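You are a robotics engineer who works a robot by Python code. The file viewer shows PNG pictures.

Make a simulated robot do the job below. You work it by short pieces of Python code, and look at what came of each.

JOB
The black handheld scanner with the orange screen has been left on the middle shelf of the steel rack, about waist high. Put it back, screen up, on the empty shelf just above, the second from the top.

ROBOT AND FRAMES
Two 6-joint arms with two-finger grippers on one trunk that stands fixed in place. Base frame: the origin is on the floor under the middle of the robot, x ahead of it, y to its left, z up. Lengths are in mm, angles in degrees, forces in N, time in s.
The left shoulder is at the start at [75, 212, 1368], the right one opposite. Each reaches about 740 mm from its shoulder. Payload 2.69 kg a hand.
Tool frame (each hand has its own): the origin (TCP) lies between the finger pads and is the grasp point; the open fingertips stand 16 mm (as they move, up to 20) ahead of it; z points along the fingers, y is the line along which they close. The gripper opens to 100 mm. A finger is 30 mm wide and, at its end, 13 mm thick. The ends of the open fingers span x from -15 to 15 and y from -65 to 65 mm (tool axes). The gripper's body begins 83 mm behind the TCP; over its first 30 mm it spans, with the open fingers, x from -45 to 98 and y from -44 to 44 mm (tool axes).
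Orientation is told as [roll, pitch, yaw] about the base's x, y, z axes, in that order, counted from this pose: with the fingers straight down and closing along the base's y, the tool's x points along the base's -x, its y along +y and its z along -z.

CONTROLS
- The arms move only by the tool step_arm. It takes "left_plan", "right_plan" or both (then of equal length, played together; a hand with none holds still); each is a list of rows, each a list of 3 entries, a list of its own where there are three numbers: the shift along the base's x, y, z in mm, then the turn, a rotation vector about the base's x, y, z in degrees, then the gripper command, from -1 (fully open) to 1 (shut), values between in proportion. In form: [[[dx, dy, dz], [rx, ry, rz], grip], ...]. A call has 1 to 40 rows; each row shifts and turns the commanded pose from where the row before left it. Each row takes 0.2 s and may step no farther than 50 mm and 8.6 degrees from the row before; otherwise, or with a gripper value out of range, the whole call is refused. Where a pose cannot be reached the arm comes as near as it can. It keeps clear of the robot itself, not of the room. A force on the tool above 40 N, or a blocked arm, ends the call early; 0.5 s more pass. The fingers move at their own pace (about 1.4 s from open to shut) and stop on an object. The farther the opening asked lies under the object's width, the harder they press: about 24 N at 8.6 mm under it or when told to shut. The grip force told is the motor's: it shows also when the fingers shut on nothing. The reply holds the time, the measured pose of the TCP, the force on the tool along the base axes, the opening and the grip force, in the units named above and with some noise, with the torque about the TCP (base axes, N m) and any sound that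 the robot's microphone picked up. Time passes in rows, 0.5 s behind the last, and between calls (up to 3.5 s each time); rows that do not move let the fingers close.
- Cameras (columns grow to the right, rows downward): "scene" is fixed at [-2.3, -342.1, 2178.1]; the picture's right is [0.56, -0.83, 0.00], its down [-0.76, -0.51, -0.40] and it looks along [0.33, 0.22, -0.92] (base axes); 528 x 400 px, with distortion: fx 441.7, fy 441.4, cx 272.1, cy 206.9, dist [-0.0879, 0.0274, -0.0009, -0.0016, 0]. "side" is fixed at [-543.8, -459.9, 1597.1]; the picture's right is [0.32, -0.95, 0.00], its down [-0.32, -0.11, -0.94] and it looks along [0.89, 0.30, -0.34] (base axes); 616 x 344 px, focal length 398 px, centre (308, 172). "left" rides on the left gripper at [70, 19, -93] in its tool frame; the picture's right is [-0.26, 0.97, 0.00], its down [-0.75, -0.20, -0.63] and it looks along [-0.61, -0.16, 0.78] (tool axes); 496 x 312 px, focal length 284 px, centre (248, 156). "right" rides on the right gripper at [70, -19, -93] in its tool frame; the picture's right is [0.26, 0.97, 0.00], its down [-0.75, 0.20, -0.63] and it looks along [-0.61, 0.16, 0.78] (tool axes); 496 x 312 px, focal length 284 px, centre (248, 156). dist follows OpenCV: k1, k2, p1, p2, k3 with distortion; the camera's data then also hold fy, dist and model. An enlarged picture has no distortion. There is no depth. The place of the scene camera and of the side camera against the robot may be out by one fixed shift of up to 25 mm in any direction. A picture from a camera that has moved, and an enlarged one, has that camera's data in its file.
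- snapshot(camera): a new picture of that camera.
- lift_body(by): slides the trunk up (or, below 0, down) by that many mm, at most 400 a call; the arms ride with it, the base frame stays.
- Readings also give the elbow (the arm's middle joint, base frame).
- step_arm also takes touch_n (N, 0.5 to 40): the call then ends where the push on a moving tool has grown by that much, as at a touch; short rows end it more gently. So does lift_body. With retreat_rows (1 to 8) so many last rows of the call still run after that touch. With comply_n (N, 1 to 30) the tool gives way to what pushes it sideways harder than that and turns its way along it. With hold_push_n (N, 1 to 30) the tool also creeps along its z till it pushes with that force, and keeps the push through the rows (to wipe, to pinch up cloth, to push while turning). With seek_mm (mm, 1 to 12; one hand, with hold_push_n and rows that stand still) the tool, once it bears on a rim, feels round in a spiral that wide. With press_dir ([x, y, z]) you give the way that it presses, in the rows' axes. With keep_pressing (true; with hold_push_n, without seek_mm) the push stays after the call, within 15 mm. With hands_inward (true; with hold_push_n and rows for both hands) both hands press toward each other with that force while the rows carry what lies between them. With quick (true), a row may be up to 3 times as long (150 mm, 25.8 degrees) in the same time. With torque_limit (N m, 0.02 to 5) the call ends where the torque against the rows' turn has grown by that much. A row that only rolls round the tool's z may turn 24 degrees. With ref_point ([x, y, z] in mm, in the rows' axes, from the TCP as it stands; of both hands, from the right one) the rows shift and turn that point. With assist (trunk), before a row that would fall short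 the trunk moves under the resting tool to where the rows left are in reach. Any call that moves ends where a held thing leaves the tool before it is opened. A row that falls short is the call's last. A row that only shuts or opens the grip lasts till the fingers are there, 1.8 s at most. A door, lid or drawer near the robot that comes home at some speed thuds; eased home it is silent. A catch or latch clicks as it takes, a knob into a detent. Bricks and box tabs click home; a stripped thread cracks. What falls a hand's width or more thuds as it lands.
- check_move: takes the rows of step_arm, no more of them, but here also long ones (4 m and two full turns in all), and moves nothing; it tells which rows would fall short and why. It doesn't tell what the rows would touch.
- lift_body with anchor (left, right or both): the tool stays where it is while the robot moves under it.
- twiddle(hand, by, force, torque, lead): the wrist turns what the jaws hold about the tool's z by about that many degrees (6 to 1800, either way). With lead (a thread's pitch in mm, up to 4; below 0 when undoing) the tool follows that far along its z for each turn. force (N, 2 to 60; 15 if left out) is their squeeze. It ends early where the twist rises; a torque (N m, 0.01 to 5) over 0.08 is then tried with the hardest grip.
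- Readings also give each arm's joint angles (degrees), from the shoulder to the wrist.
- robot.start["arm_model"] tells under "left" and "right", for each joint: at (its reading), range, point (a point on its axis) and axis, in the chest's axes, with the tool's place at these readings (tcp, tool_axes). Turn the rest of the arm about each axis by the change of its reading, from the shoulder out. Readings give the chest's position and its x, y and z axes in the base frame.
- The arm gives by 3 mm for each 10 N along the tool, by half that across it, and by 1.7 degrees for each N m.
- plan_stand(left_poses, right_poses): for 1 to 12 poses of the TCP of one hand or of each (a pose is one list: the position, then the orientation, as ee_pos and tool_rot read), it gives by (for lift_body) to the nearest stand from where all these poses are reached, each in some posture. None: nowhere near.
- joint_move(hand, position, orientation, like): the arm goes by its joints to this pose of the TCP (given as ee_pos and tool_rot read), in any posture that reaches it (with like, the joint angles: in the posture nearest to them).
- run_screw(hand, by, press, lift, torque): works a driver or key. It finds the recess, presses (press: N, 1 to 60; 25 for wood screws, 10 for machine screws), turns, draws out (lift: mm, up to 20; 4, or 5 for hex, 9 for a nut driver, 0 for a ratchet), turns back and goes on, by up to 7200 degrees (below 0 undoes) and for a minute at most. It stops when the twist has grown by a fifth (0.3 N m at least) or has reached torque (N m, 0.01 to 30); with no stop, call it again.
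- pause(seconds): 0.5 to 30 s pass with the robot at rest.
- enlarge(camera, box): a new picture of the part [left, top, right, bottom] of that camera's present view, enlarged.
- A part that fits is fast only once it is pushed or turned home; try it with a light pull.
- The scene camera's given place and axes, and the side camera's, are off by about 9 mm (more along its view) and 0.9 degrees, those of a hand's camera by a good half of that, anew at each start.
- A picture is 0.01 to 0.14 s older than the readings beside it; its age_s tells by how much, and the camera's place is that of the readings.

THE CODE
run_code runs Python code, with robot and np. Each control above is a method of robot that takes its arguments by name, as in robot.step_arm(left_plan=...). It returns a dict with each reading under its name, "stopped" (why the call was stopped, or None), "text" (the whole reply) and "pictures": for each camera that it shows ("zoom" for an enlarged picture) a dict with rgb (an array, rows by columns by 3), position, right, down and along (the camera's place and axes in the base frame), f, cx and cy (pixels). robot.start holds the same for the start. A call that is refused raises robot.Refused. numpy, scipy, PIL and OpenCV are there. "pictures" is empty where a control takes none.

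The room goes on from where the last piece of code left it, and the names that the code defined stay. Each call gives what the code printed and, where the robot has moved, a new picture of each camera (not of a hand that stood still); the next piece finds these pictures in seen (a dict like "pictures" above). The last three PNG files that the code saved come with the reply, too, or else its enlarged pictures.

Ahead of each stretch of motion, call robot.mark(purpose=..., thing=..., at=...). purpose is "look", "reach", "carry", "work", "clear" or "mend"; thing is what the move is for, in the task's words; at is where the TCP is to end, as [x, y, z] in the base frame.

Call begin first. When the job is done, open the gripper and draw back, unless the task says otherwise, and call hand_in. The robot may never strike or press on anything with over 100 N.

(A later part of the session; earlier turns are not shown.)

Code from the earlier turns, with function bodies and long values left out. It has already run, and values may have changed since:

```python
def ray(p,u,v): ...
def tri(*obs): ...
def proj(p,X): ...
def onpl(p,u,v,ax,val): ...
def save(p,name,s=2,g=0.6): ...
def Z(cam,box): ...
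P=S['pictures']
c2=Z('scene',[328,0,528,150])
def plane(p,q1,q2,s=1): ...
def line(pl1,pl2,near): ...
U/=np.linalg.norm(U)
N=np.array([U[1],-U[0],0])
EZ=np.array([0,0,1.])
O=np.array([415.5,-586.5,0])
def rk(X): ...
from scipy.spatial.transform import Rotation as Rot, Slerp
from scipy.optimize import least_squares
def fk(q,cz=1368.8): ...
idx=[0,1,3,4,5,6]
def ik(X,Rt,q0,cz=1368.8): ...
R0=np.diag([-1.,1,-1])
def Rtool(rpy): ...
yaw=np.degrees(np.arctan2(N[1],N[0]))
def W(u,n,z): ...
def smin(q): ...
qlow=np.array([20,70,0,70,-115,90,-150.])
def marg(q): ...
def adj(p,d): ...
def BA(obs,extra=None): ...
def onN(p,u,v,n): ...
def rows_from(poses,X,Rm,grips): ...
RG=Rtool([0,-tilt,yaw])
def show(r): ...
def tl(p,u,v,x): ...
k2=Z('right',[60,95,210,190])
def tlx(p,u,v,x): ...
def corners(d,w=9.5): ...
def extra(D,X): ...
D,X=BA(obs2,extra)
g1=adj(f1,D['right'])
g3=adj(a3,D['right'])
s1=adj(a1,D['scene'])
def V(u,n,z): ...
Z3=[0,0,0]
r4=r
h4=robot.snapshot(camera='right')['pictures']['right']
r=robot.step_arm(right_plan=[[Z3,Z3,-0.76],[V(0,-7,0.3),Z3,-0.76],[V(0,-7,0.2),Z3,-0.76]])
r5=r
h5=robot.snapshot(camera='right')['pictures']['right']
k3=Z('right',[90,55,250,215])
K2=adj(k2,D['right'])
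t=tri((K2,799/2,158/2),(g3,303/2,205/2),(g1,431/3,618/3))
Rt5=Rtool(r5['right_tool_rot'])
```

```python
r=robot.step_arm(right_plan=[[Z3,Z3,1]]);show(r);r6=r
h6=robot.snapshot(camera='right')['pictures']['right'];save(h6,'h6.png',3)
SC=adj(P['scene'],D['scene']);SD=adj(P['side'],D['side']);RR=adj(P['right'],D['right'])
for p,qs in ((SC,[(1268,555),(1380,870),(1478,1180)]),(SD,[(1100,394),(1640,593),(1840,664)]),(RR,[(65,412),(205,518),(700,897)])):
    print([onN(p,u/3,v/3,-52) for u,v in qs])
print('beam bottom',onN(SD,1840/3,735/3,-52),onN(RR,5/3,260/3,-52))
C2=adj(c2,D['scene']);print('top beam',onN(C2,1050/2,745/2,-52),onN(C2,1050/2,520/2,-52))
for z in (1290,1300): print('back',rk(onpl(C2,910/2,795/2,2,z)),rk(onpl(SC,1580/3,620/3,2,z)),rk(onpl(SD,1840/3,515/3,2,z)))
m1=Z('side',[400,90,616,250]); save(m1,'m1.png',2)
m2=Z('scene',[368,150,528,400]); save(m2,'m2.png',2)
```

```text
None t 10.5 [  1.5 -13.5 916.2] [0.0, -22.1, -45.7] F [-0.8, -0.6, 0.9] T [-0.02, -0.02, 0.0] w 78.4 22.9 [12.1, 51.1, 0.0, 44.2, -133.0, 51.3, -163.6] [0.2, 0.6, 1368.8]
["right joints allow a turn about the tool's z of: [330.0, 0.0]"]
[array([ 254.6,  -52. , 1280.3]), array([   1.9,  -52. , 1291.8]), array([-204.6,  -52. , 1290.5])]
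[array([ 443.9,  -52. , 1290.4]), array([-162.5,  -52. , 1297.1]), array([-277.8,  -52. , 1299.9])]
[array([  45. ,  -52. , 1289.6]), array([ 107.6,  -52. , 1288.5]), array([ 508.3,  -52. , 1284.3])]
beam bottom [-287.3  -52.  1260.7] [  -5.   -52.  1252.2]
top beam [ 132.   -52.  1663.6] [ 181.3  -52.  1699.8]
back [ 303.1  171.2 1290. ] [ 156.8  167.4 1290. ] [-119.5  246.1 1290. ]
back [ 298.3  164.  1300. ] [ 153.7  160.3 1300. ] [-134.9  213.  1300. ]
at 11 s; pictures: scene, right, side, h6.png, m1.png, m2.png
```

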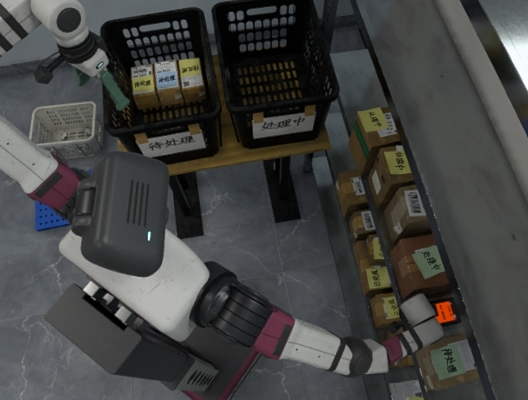

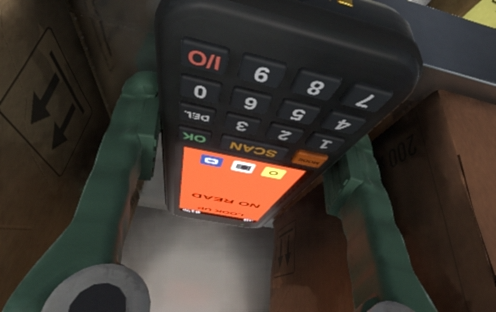

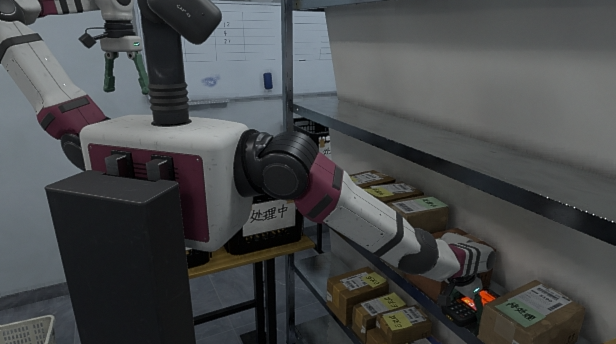

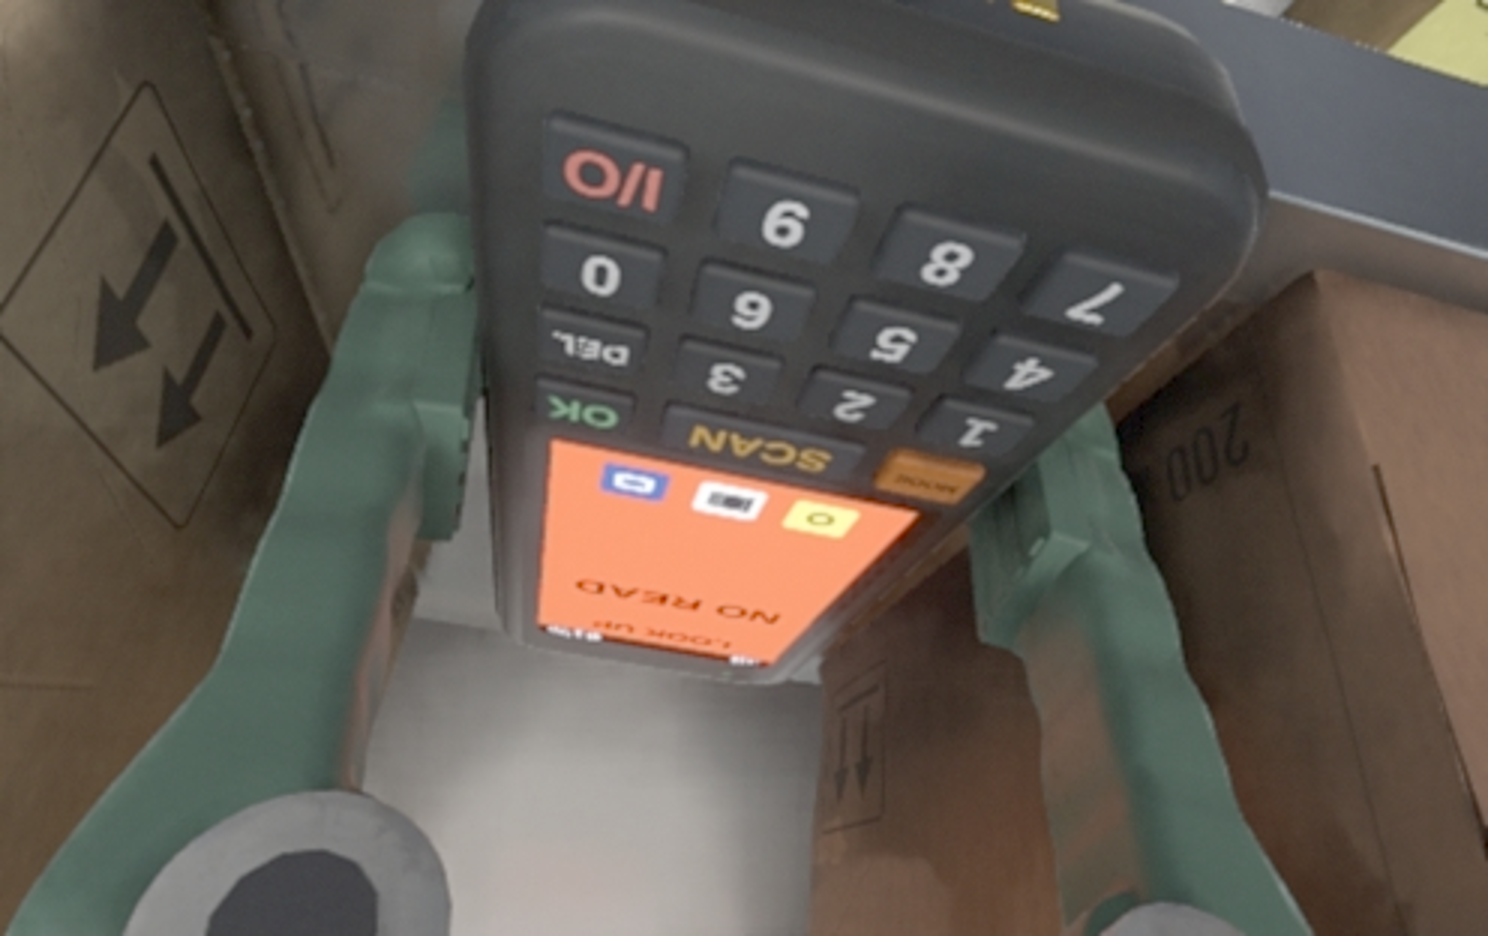

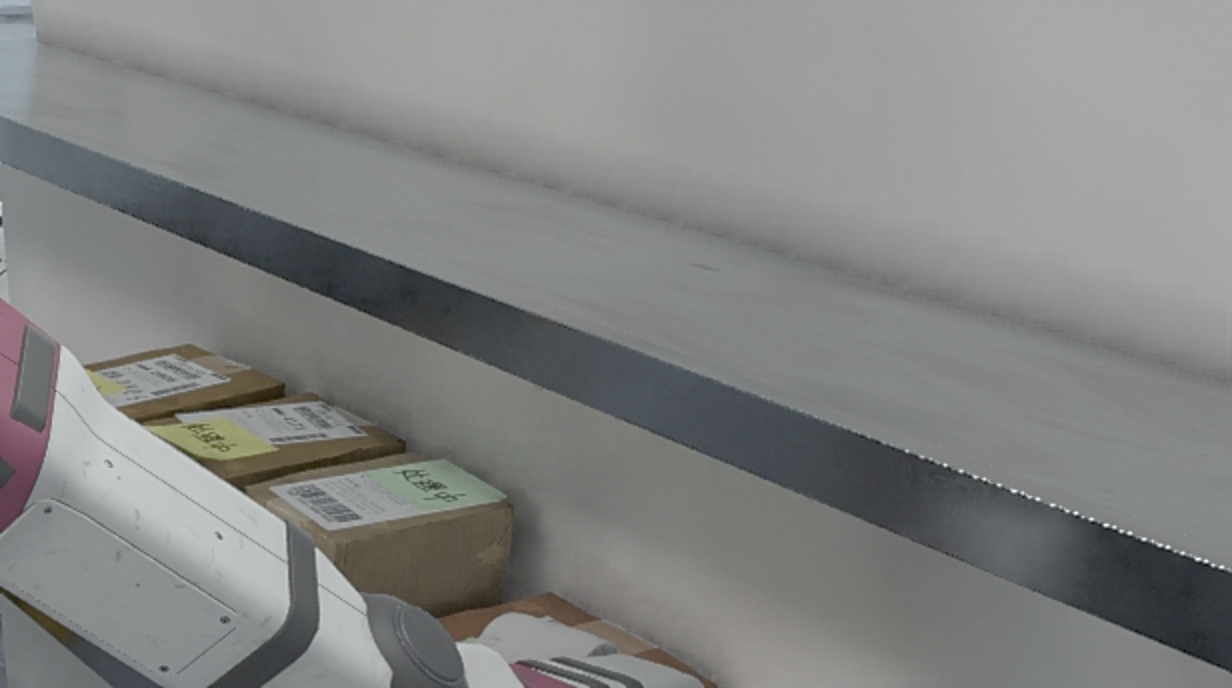

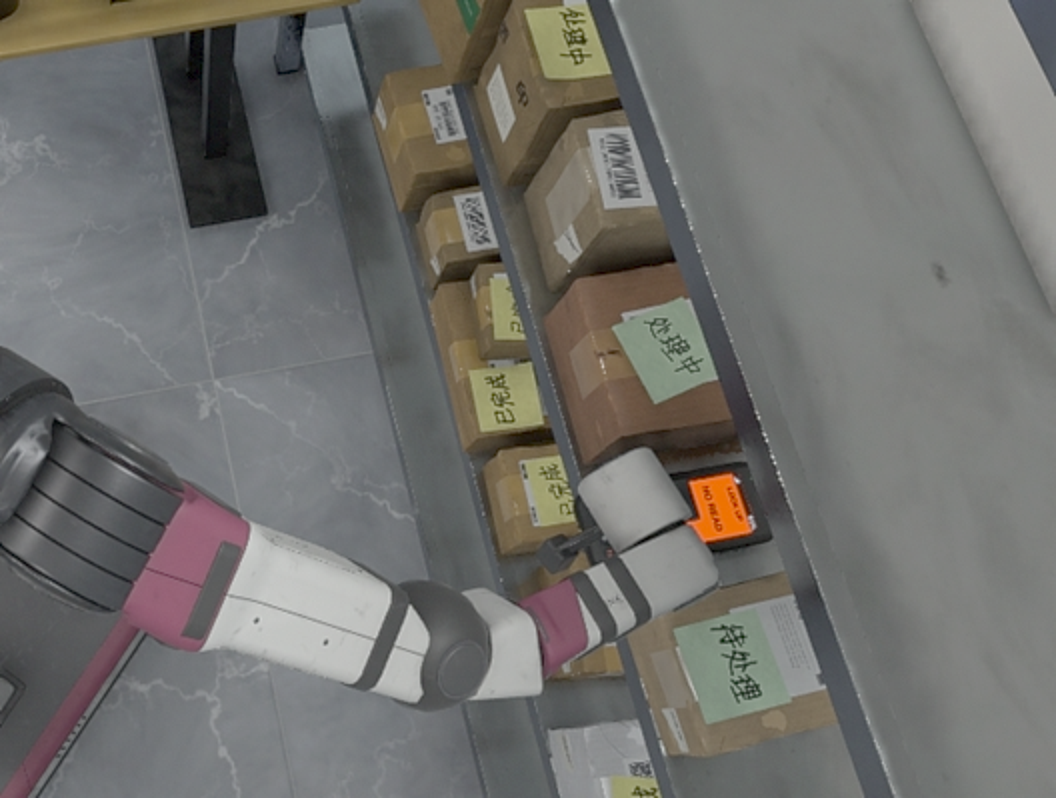

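```python
Xg=np.array(r6['right_ee_pos']);qg=np.array(r6['right_joint angles'])
# points riding with the tool (tool frame)
sc=[RG.T@(a*U+b*N+c*EZ) for a in(-38,38) for b in np.linspace(-59,122,8) for c in(-24,4)]
gp=[np.array([x,y,z]) for x in(-45,45) for y in(-45,45) for z in(-83,-115,-150,-200,-250)]+[np.array([98,-19,-95])]
TP=np.array(sc+gp)
def dbox(Q,lo_,hi_):
    d=np.maximum(np.array(lo_)-Q,Q-np.array(hi_));return np.linalg.norm(np.maximum(d,0),axis=1)+np.minimum(d.max(1),0)
B=np.array([U,N,EZ])
def clear(p,Rm):
    Q=(TP@Rm.T+p-O)@B.T
    return dbox(Q,[-2000,-52,1254],[2000,400,1292]).min(),min(dbox(Q,[62,-50,850],[270,170,1015]).min(),dbox(Q,[270,-52,850],[900,170,1090]).min(),dbox(Q,[-300,-53,850],[-66,170,1005]).min())
def state(q):
    p,Rm,pp,ax=fk(q);J=np.array([np.r_[np.cross(ax[i],p-pp[i]),200*ax[i]] for i in idx]).T
    return p,Rm,np.sign(np.linalg.det(J))*np.linalg.svd(J)[1][-1]
from scipy.interpolate import BSpline
qa,_=ik(W(1,-40,975),RG,qg);qb,_=ik(W(55,15,1342),RG,qlow);print(qb.round(0))
nc=9;kn=np.r_[[0]*3,np.linspace(0,1,nc-2),[1]*3];ts=np.linspace(0,1,27);Bm=BSpline.design_matrix(ts,kn,3).toarray()
init=[(1,-80,1030),(20,-140,1090),(70,-200,1180),(90,-200,1290),(90,-160,1340),(70,-80,1345),(60,-20,1345)]
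x0=np.array([ik(W(*w),RG,qlow)[0][idx] for w in init]).ravel()
def traj(x,Bm=Bm):
    C=np.vstack([qa[idx],x.reshape(-1,6),qb[idx]]);Q=np.zeros((len(Bm),7));Q[:,idx]=Bm@C;return Q
def cost(x):
    Q=traj(x);res=[];Ps=[];Rv=[]
    for t,q in zip(ts,Q):
        p,Rm,s=state(q);c1_,c2_=clear(p,Rm);rv=Rot.from_matrix(Rm@RG.T).as_rotvec(degrees=True)
        res+=[3*max(0,(32 if t<0.9 else 25)-c1_),3*max(0,(22 if t<0.1 else 28)-c2_),3*max(0,27-s),8*max(0,q[5]-111),0.35*rv@U,0.5*rv@N,0.2*rv[2]]
        Ps.append(p);Rv.append(rv)
    Ps=np.array(Ps);Rv=np.array(Rv)
    return np.r_[res,0.25*np.diff(Ps,axis=0).ravel(),0.5*np.diff(Ps,2,axis=0).ravel(),1.5*np.diff(Rv,axis=0).ravel(),0.5*np.diff(Q,2,axis=0).ravel()]
sol=least_squares(cost,x0,max_nfev=30)
for q in traj(sol.x):
    p,Rm,s=state(q);print(rk(p),(B@Rot.from_matrix(Rm@RG.T).as_rotvec(degrees=True)).round(0),q[idx].round(0),round(s),np.round(clear(p,Rm)))
```

```text
[  56.   77.    0.   58. -134.  111. -161.]
[  1. -40. 975.] [-0. -0. -0.] [   2.   60.   68. -130.   62. -149.] 71 [50. 23.]
[   0.5  -55.9 1005.3] [-0.  0. -0.] [  -2.   65.   78. -127.   65. -142.] 75 [56. 24.]
[   2.3  -71.3 1034.2] [-0.  0. -0.] [  -5.   71.   86. -124.   67. -135.] 75 [57. 22.]
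[   7.8  -86.7 1060.9] [-1. -0. -1.] [  -8.   77.   93. -121.   69. -128.] 68 [63. 28.]
[  16.9 -102.6 1085. ] [-1. -0. -1.] [  -9.   82.   99. -119.   70. -122.] 57 [68. 47.]
[  28.5 -119.4 1106.9] [-1. -0. -1.] [  -8.   86.  105. -116.   73. -117.] 48 [73. 68.]
[  41.1 -136.3 1127.5] [-0. -1. -0.] [  -7.   89.  110. -114.   75. -112.] 41 [81. 89.]
[  53.6 -152.3 1147.6] [-0. -1.  0.] [  -4.   91.  115. -112.   79. -108.] 35 [ 91. 109.]
[  65.6 -167.  1168. ] [-0. -0.  0.] [   0.   92.  118. -109.   84. -105.] 31 [ 81. 129.]
[  77.2 -180.2 1188.9] [-0. -0.  0.] [   6.   92.  122. -107.   89. -102.] 29 [ 60. 151.]
[  88.3 -192.1 1210.5] [-1.  1.  1.] [  12.   92.  124. -104.   94. -100.] 28 [ 42. 173.]
[  98.2 -202.  1232.4] [-1.  1.  1.] [  18.   90.  125. -102.   99.  -98.] 27 [ 32. 180.]
[ 106.2 -209.2 1254.1] [-1.  2.  2.] [  24.   89.  126. -100.  104.  -97.] 27 [ 34. 192.]
[ 112.  -213.2 1275.3] [-2.  3.  3.] [ 30.  88. 126. -97. 108. -97.] 27 [ 36. 206.]
[ 115.7 -213.4 1295.1] [-3.  4.  4.] [ 34.  89. 125. -96. 110. -98.] 27 [ 36. 222.]
[ 117.5 -209.9 1313.2] [-4.  4.  5.] [  37.   89.  123.  -94.  111. -100.] 26 [ 32. 238.]
[ 117.7 -202.7 1328.9] [-4.  5.  5.] [  39.   91.  120.  -94.  111. -102.] 26 [ 31. 252.]
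[ 115.8 -191.6 1341.4] [-5.  5.  5.] [  40.   92.  117.  -94.  111. -106.] 27 [ 35. 263.]
[ 111.3 -176.4 1349.4] [-5.  5.  5.] [  40.   92.  112.  -95.  111. -110.] 28 [ 41. 272.]
[ 104.  -157.4 1353.1] [-4.  4.  4.] [  40.   93.  107.  -97.  111. -116.] 30 [ 42. 276.]
[  94.9 -135.3 1353.5] [-3.  3.  4.] [  39.   93.  102.  -99.  111. -121.] 33 [ 41. 279.]
[  84.8 -111.1 1352.1] [-3.  2.  3.] [  39.   92.   96. -102.  111. -128.] 36 [ 38. 282.]
[  75.7  -85.6 1350. ] [-2.  2.  3.] [  40.   90.   89. -107.  111. -134.] 41 [ 35. 284.]
[  68.7  -59.6 1348.2] [-2.  1.  2.] [  42.   87.   82. -112.  111. -141.] 47 [ 32. 286.]
[  63.4  -33.3 1346.5] [-2.  1.  2.] [  45.   84.   75. -118.  111. -147.] 52 [ 29. 288.]
[  59.1   -7.8 1344.5] [-1.  1.  1.] [  50.   81.   67. -125.  111. -154.] 55 [ 27. 288.]
[  55.   15. 1342.] [-0. -0. -0.] [  56.   77.   58. -134.  111. -161.] 55 [ 26. 289.]
at 11 s; pictures: none, as the robot has not moved
```

```python
lift=[(W(1.5,-14.5,923),RG),(W(1.2,-20,938),RG),(W(1,-30,958),RG),(W(1,-40,975),RG)]
tt=np.r_[0.02,np.linspace(0.055,0.975,21),1.0]
car=[state(q)[:2] for q in traj(sol.x,BSpline.design_matrix(tt,kn,3).toarray())]
rowsA=rows_from(lift+car,Xg,RG,[1]*40)
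print(np.round([np.linalg.norm(x[0]) for x in rowsA]))
ck=robot.check_move(right_plan=rowsA)['text'];print(ck)
robot.mark(purpose='carry',thing='black handheld scanner',at=[float(x) for x in W(55,24,1316)])
r=robot.step_arm(right_plan=rowsA[:4]);show(r);r7=r
h7=robot.snapshot(camera='right')['pictures']['right'];save(h7,'h7.png',3)
f7=Z('side',[410,235,540,335]); save(f7,'f7.png',2)
```

```text
[ 7. 16. 22. 20. 18. 31. 38. 36. 36. 35. 34. 33. 32. 31. 29. 26. 23. 21.
 20. 21. 26. 30. 32. 32. 32. 30. 15.]
every row is in reach
None t 11.7 [  1.5 -39.8 975.5] [0.0, -22.1, -45.7] F [-0.8, 0.8, -2.1] T [-0.03, -0.01, 0.02] w 78.0 22.5 [2.4, 59.9, 0.0, 68.4, -130.5, 62.2, -148.7] [-0.0, 0.1, 1368.8]
["right joints allow a turn about the tool's z of: [320.0, -20.0]"]
at 12 s; pictures: scene, right, side, h7.png, f7.png
```

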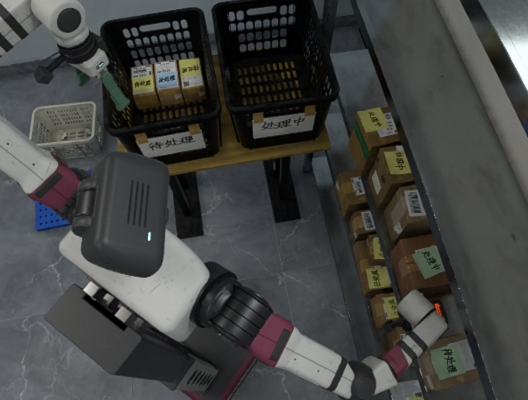

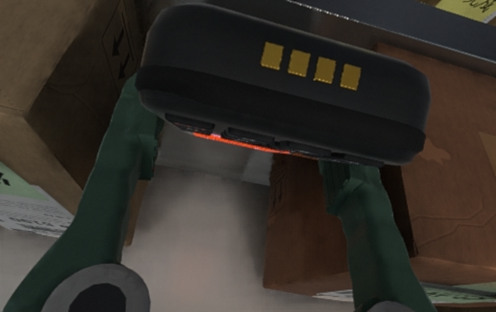

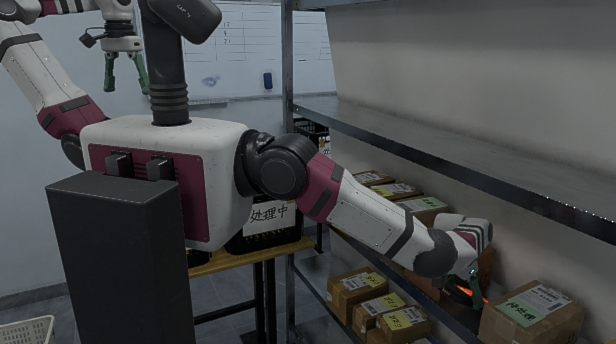

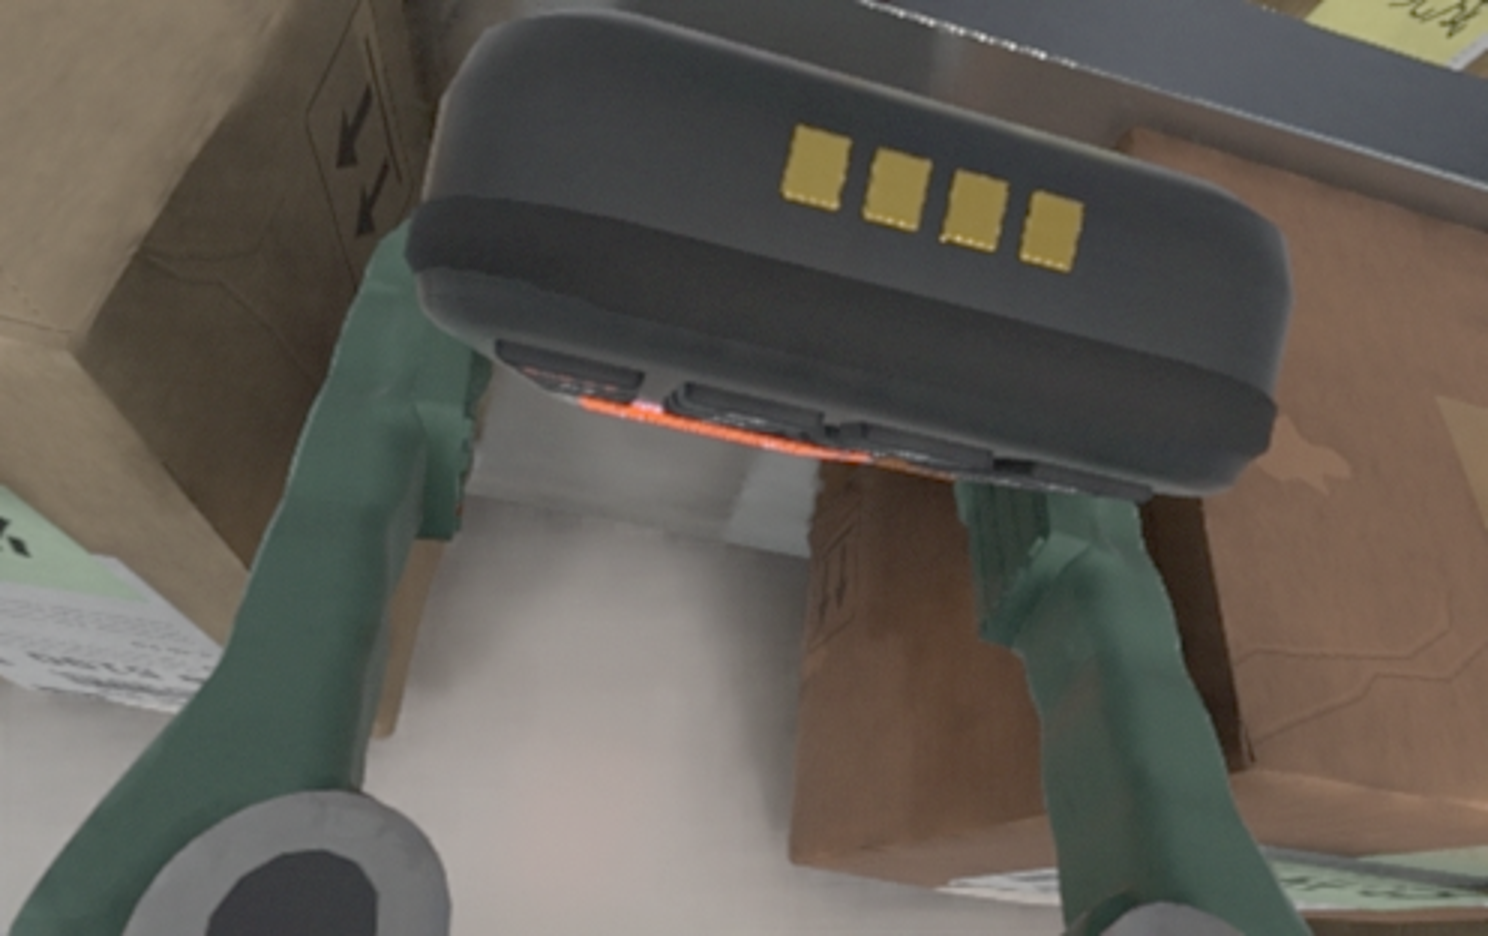

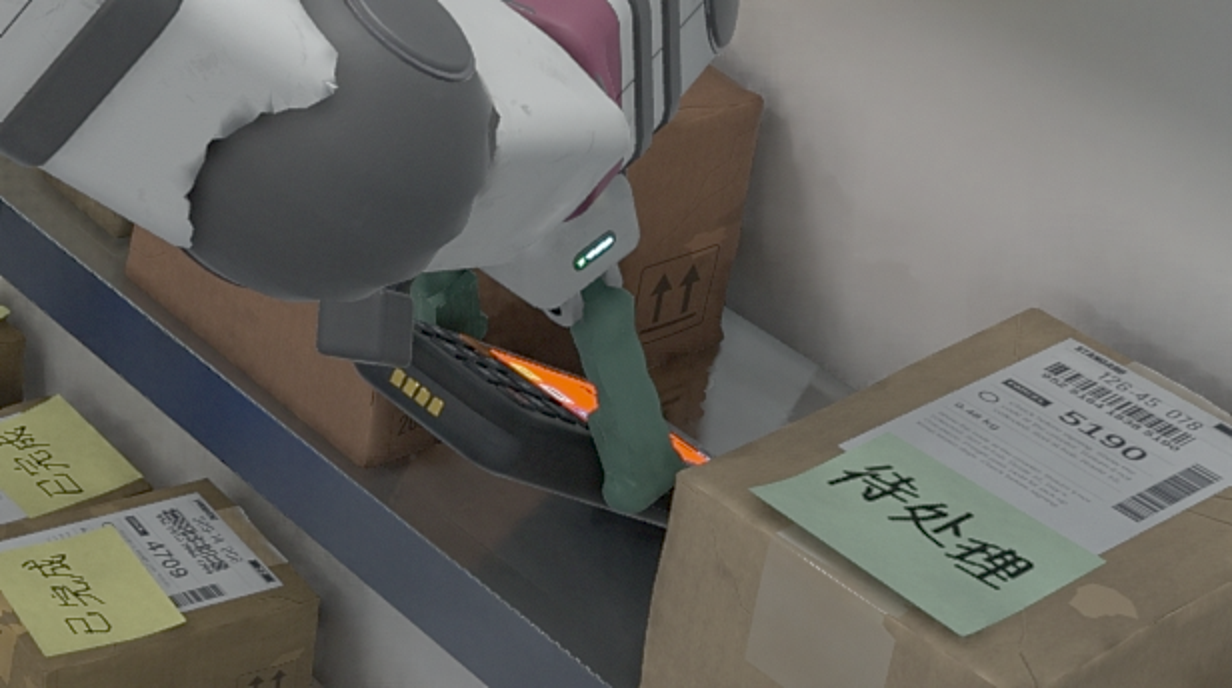

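```python
q7=np.array(r7['right_joint angles'])
for cz in (1368.8,1310,1250,1200):
    for n in (-28,-15):
        q,e=ik(W(1.5,n,914),Rtool([0,1,yaw]),q7,cz);_,_,pp,_=fk(q,cz);print(cz,n,q[idx].round(0),round(e,1),round(smin(q)),'el',rk(pp[3]))
print('place')
def Rrel(t,dy): return Rtool([0,-t,yaw+dy])
for t in (0,4,8):
  for dy in (0,-20,-45):
    out=[]
    for u in (-40,0,50,100,150):
        n=58-19*np.cos(np.radians(dy))
        q,e=ik(W(u,n,1314),Rrel(t,dy),[60,75,0,40,-140,110,-165],1383)
        out.append(f"{q[idx].round(0).astype(int)} e{e:.0f}")
    print(t,dy,'|'.join(out))
```

```text
1368.8 -28 [  25.   51.   26. -132.   68. -172.] 23.7 35 el [ -40.  -264.4 1220.8]
1368.8 -15 [  26.   51.   24. -133.   67. -172.] 31.1 32 el [ -34.1 -260.7 1224.4]
1310 -28 [  25.   56.   33. -128.   79. -172.] 8.9 43 el [ -55.8 -256.6 1183.4]
1310 -15 [  27.   56.   30. -130.   77. -172.] 16.2 39 el [ -49.  -252.8 1186.7]
1250 -28 [  26.   62.   39. -125.   88. -171.] 0.0 48 el [ -69.9 -250.  1147.7]
1250 -15 [  28.   62.   35. -127.   87. -172.] 5.3 44 el [ -60.4 -245.2 1151.5]
1200 -28 [  26.   67.   45. -122.   95. -167.] 0.0 53 el [ -82.8 -247.2 1118.7]
1200 -15 [  31.   66.   38. -125.   94. -172.] 0.0 46 el [ -67.2 -239.6 1123.8]
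place
0 0 [  53   81   37 -134  110 -172] e45|[  60   76   34 -141  112 -172] e37|[  69   70   28 -150  112 -172] e30|[  79   64   19 -158  108 -172] e25|[  87   58    9 -164  102 -172] e26
0 -20 [  79   78    7 -161  102 -172] e21|[  82   74    7 -163  103 -168] e19|[  84   69    7 -164  103 -163] e18|[  86   63    8 -164  102 -158] e21|[  87   59    8 -164  101 -153] e27
0 -45 [  80   78    6 -162  101 -148] e24|[  82   74    7 -163  102 -143] e22|[  84   69    7 -164  102 -138] e21|[  86   64    7 -164  102 -133] e24|[  87   59    8 -164  100 -128] e30
4 0 [  51   82   39 -132  108 -172] e37|[  59   77   36 -140  110 -172] e29|[  68   70   31 -149  110 -172] e21|[  77   64   22 -157  107 -172] e16|[  86   58   10 -164  101 -172] e16
4 -20 [  79   77    8 -162  101 -172] e12|[  82   73    7 -164  101 -168] e9|[  83   68   10 -164  102 -163] e9|[  84   63   11 -164  103 -157] e12|[  85   58   12 -164  102 -152] e19
4 -45 [  80   77    8 -164  100 -147] e16|[  81   73   10 -164  102 -143] e14|[  81   68   12 -164  103 -137] e15|[  83   63   13 -164  104 -132] e18|[  84   58   14 -164  103 -126] e25
8 0 [  49   83   41 -130  106 -172] e28|[  57   78   39 -138  108 -172] e20|[  66   71   34 -147  109 -172] e12|[  75   64   25 -156  107 -172] e7|[  85   58   12 -164  100 -172] e7
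8 -20 [  80   77    8 -163   99 -172] e2|[  79   73   12 -162  102 -167] e0|[  81   68   13 -164  102 -162] e0|[  82   63   16 -164  103 -156] e4|[  82   58   17 -164  103 -150] e12
8 -45 [  77   76   12 -164  101 -146] e9|[  78   72   15 -164  103 -141] e8|[  78   67   18 -164  105 -135] e9|[  79   62   20 -164  106 -130] e14|[  81   58   21 -164  105 -125] e22
at 12 s; pictures: none, as the robot has not moved
```

```python
from scipy.optimize import minimize
for cen in (25,40,50,58):
    def st(x):
        q=np.zeros(7);q[idx]=x;p,Rm,s=state(q);p=p+[0,0,14.5]
        e=Rot.from_matrix(Rm@R0.T).as_euler('xyz',degrees=True);return p,e,s
    def eq(x):
        p,e,s=st(x);return [p[2]-1316,(p-O)@N+19*np.cos(np.radians(e[2]-yaw))-cen,e[0]]
    res=minimize(lambda x:-st(x)[1][1]+0.004*(st(x)[1][2]-yaw)**2,[62,73,40,-143,109,-165],bounds=[(-60,160),(0,140),(20,140),(-160,160),(-112,112),(-169,169)],constraints=[{'type':'eq','fun':eq},{'type':'ineq','fun':lambda x:st(x)[2]-22}],method='SLSQP')
    p,e,s=st(res.x);print(cen,res.success,rk(p),e.round(1),res.x.round(0),round(s))
```

```text
25 True [ -59.9    7.1 1316. ] [  0.   -3.1 -65.7] [  64.   82.   23. -147.  112. -169.] 22
40 True [  54.8   21.3 1316. ] [  0.   -4.1 -55.1] [  75.   69.   23. -156.  111. -169.] 22
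50 True [  54.5   31.3 1316. ] [ -0.   -6.9 -55.1] [  75.   69.   23. -157.  108. -169.] 22
58 True [  54.3   39.3 1316. ] [ -0.   -9.1 -55.1] [  75.   69.   23. -157.  106. -169.] 22
at 12 s; pictures: none, as the robot has not moved
```

```python
robot.mark(purpose='mend',thing='black handheld scanner',at=[float(x) for x in W(0,-40,917)])
r=robot.lift_body(by=-140,anchor='right');show(r)
if not r['stopped']:
    d=np.array([0,-40,917.5])-rk(r['right_ee_pos'])
    r=robot.step_arm(right_plan=[[V(*(d*f)),Z3,1] for f in (0.15,0.25,0.25,0.18,0.1,0.05,0.02)]);show(r)
r8=r
h8=robot.snapshot(camera='right')['pictures']['right'];save(h8,'h8.png',3)
f8=Z('side',[410,250,540,340]); save(f8,'f8.png',2)
```

```text
None t 14.3 [  2.3 -38.3 976.6] [0.0, -22.1, -45.7] F [-0.1, 1.4, -0.6] T [-0.11, -0.01, -0.01] w 78.0 22.1 [0.4, 82.0, 0.0, 81.9, -112.1, 72.0, -139.9] [-0.7, 0.1, 1225.8]
[]
None t 16.1 [ -0.6 -42.2 916.3] [-0.1, -22.2, -45.6] F [1.2, -0.3, 1.4] T [-0.03, -0.03, 0.0] w 77.6 22.1 [0.1, 72.7, 0.0, 78.6, -120.3, 68.8, -142.4] [-0.2, 0.7, 1227.1]
["right joints allow a turn about the tool's z of: [310.0, -30.0]"]
at 16 s; pictures: scene, right, left, side, h8.png, f8.png
```

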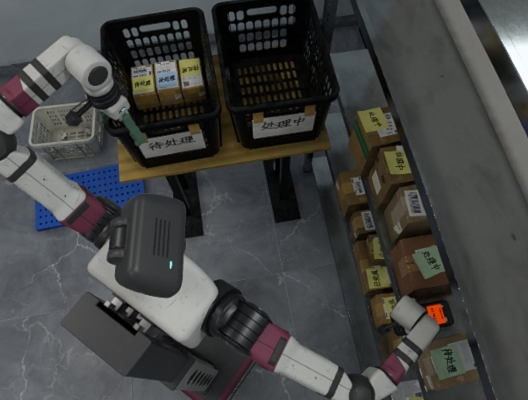

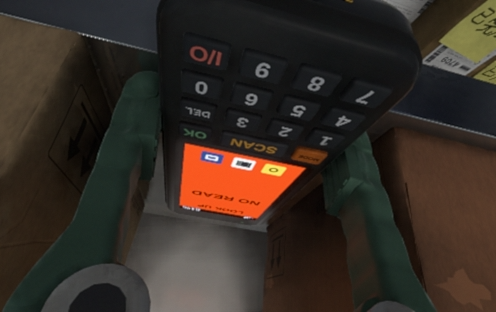

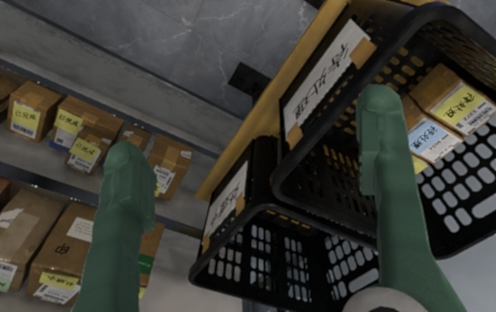

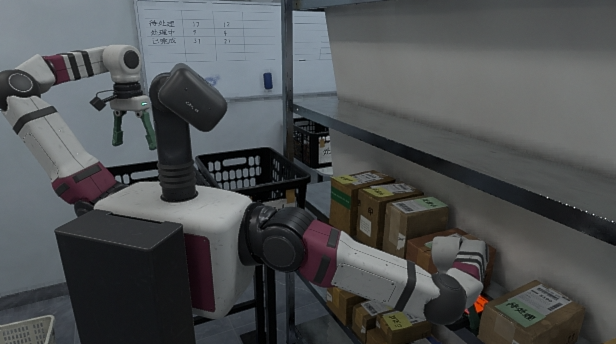

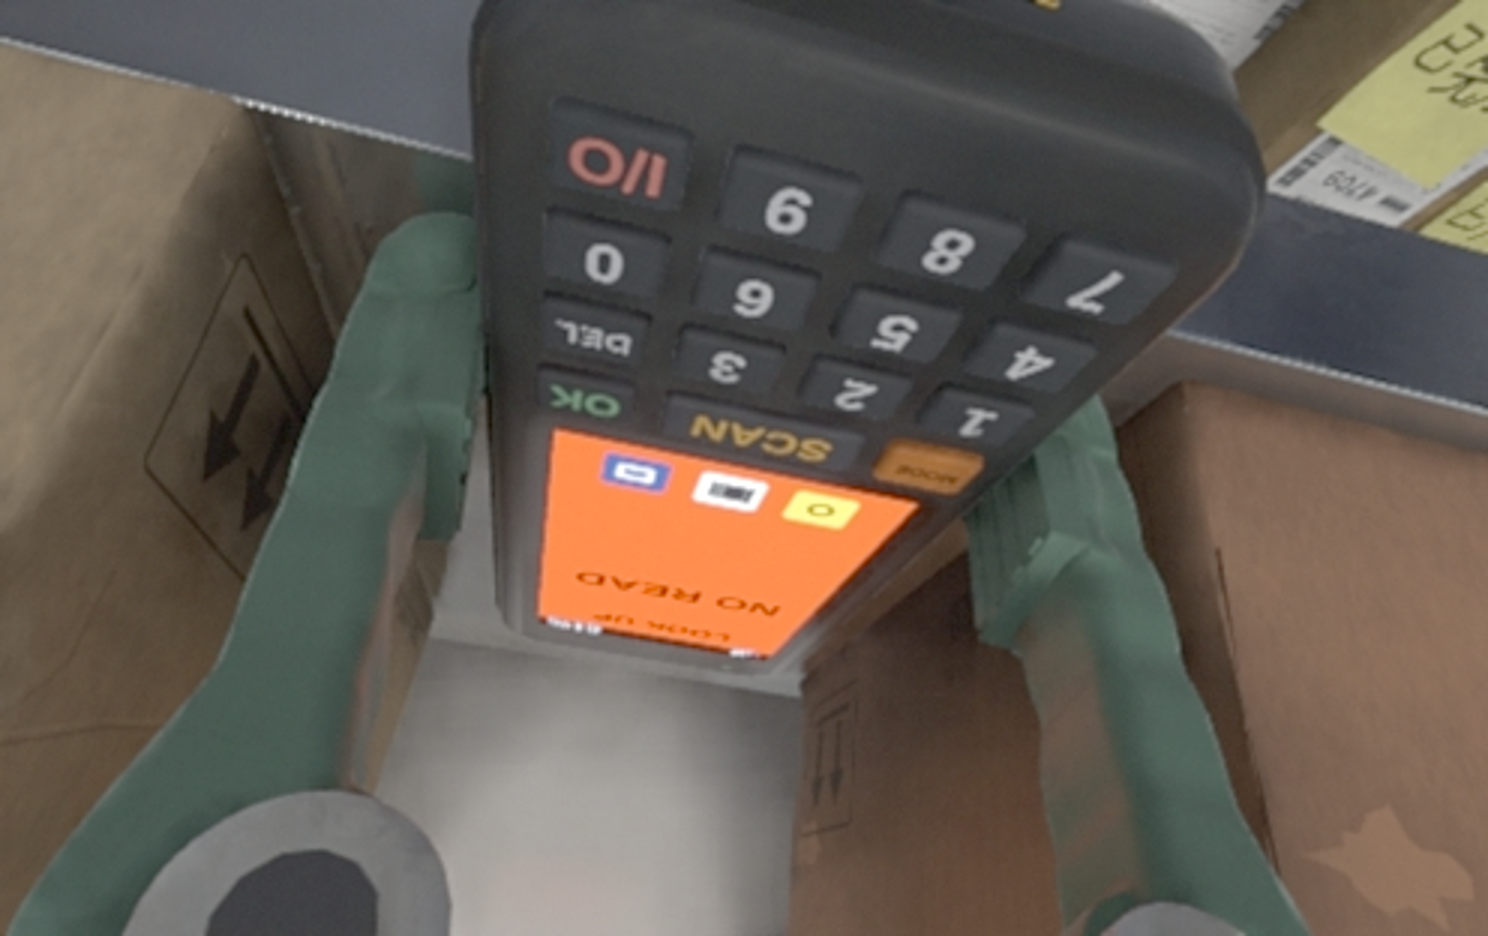

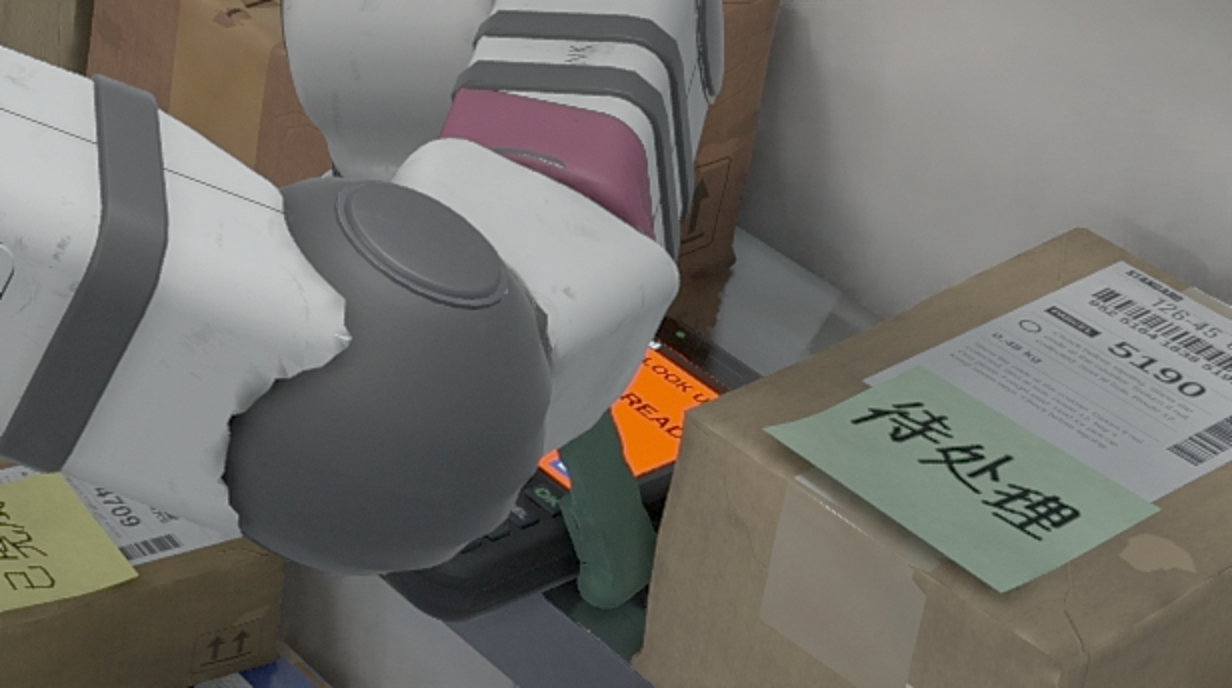

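```python
RV=Rtool([0,0.5,yaw]);R8=Rtool(r8['right_tool_rot'])
rv=Rot.from_matrix(RV@R8.T).as_rotvec(degrees=True)
rowsB=[[Z3,Z3,-0.77]]+[[V(0,10*f,dz),[float(a) for a in rv*f],-0.77] for f,dz in ((0.14,0.7),(0.25,0.3),(0.26,0),(0.23,-1),(0.12,-1.3))]
print(robot.check_move(right_plan=rowsB)['text'])
robot.mark(purpose='mend',thing='black handheld scanner',at=[float(x) for x in W(-0.6,-32,915)])
r=robot.step_arm(right_plan=rowsB);show(r);r9=r
h9=robot.snapshot(camera='right')['pictures']['right'];save(h9,'h9.png',3)
k9=Z('right',[90,30,250,190]); save(k9,'k9.png',2,0.45)
```

```text
every row is in reach
None t 18.1 [ -0.3 -31.1 914. ] [0.1, 0.8, -45.7] F [-0.3, 0.1, 0.2] T [-0.03, -0.04, 0.0] w 88.2 0.0 [23.8, 64.9, 0.0, 44.1, -122.0, 91.0, -167.9] [1.1, 0.5, 1225.7]
["right joints allow a turn about the tool's z of: [340.0, 0.0]"]
at 18 s; pictures: scene, right, side, h9.png, k9.png
```

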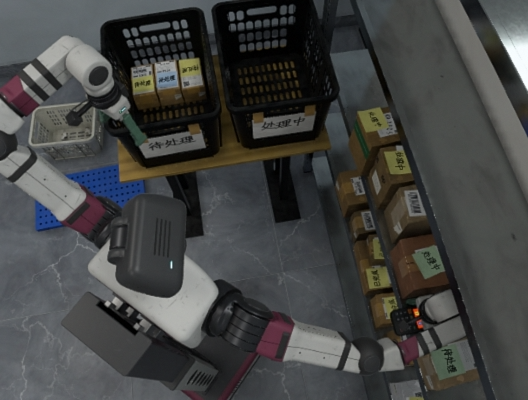

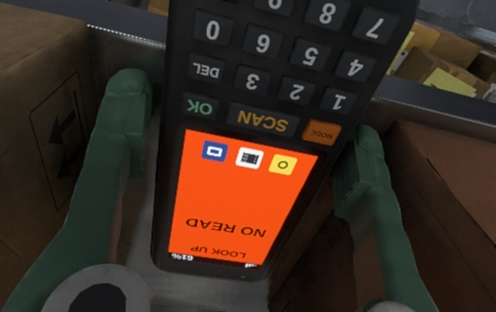

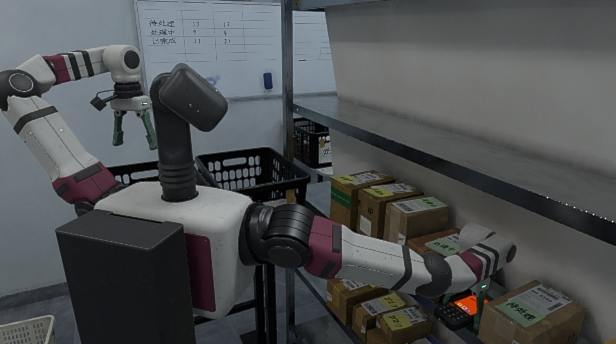

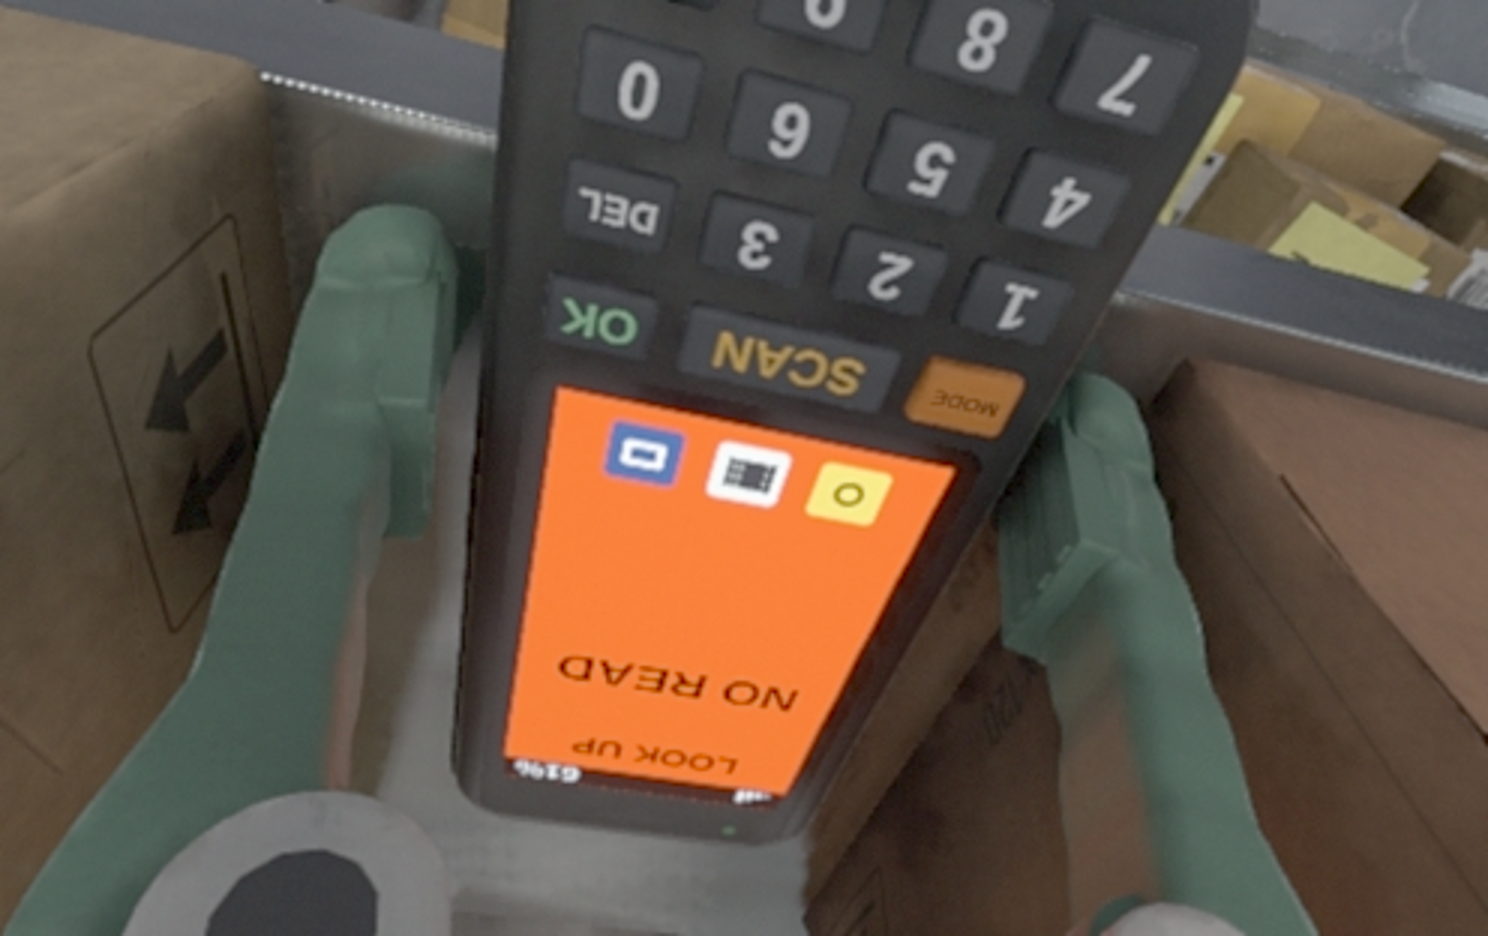

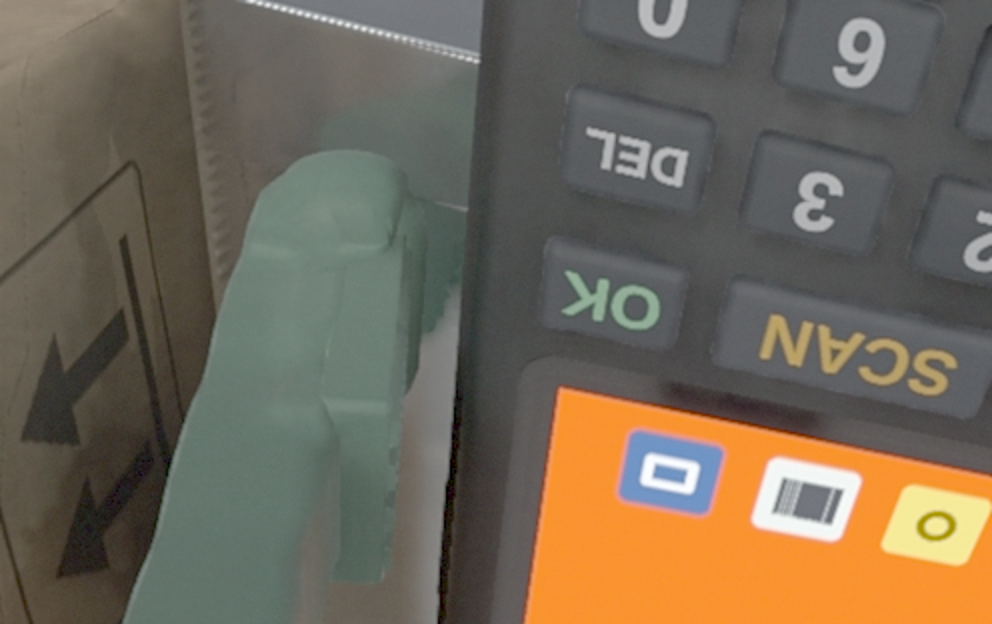

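```python
model={k:rk(X[k]) for k in X}
def scpose(h,r,px,s=3):
    p=adj(h,D['right']);c=np.array([1.2,17,906.])
    def T(x,m): return W(*(Rot.from_rotvec(x[3:],degrees=True).apply(m-c)+c+x[:3]))
    f=lambda x:np.concatenate([proj(p,T(x,model[k]))-np.array(v)/s for k,v in px.items()])
    x0=np.r_[rk(r['right_ee_pos'])-[0,0,915],0,0,0]
    so=least_squares(f,x0);Rt=Rtool(r['right_tool_rot']);Xt=np.array(r['right_ee_pos'])
    return so.x,so.cost,(lambda m:T(so.x,np.array(m))),(lambda m:(Rt.T@(T(so.x,np.array(m))-Xt)).round(1))
for nm,h,rr,px in (('pressed',h4,r4,{'BL':(965,464),'BR':(556,378),'TL':(783,648),'TR':(536,601),'8':(1040,135),'1':(1045,365)}),
 ('second',h6,r6,{'BL':(920,512),'BR':(551,438),'TL':(770,664),'TR':(538,623),'8':(947,265),'1':(977,433)}),
 ('now',h9,r9,{'BL':(957,466),'BR':(557,386),'TL':(784,795),'TR':(504,755),'8':(982,42),'1':(1015,305),'led':(729,830)})):
    x,c,Tw,Tt=scpose(h,rr,px);print(nm,x.round(1),round(c,1),'trigger start',Tt([-37.8,17,907.6]),Tt([40.4,17,907.6]),'top',Tt([1.2,-3,919.4]))
k10=Z('right',[120,90,200,140]); save(k10,'k10.png',2,0.4)
f9=Z('side',[425,270,528,340]); save(f9,'f9.png',2,0.45)
```

```text
pressed [3.3 0.3 0.1 0.2 0.2 0.9] 1.5 trigger start [-10.9 -37.7  12.9] [-12.   40.5  13.6] top [ 2.7  1.7 -5.1]
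second [ 2.7 -0.8 -1.2 -0.1  0.1  0.1] 0.8 trigger start [-23.7 -36.6  20.1] [-23.8  41.6  20.4] top [-9.7  2.5  1.8]
now [  0.  -27.4  -2.6   0.    0.4   0.2] 1.0 trigger start [-20.6 -37.5   8.4] [-21.   40.7   9.1] top [-0.6  1.6 -2.8]
at 18 s; pictures: k10.png, f9.png
```

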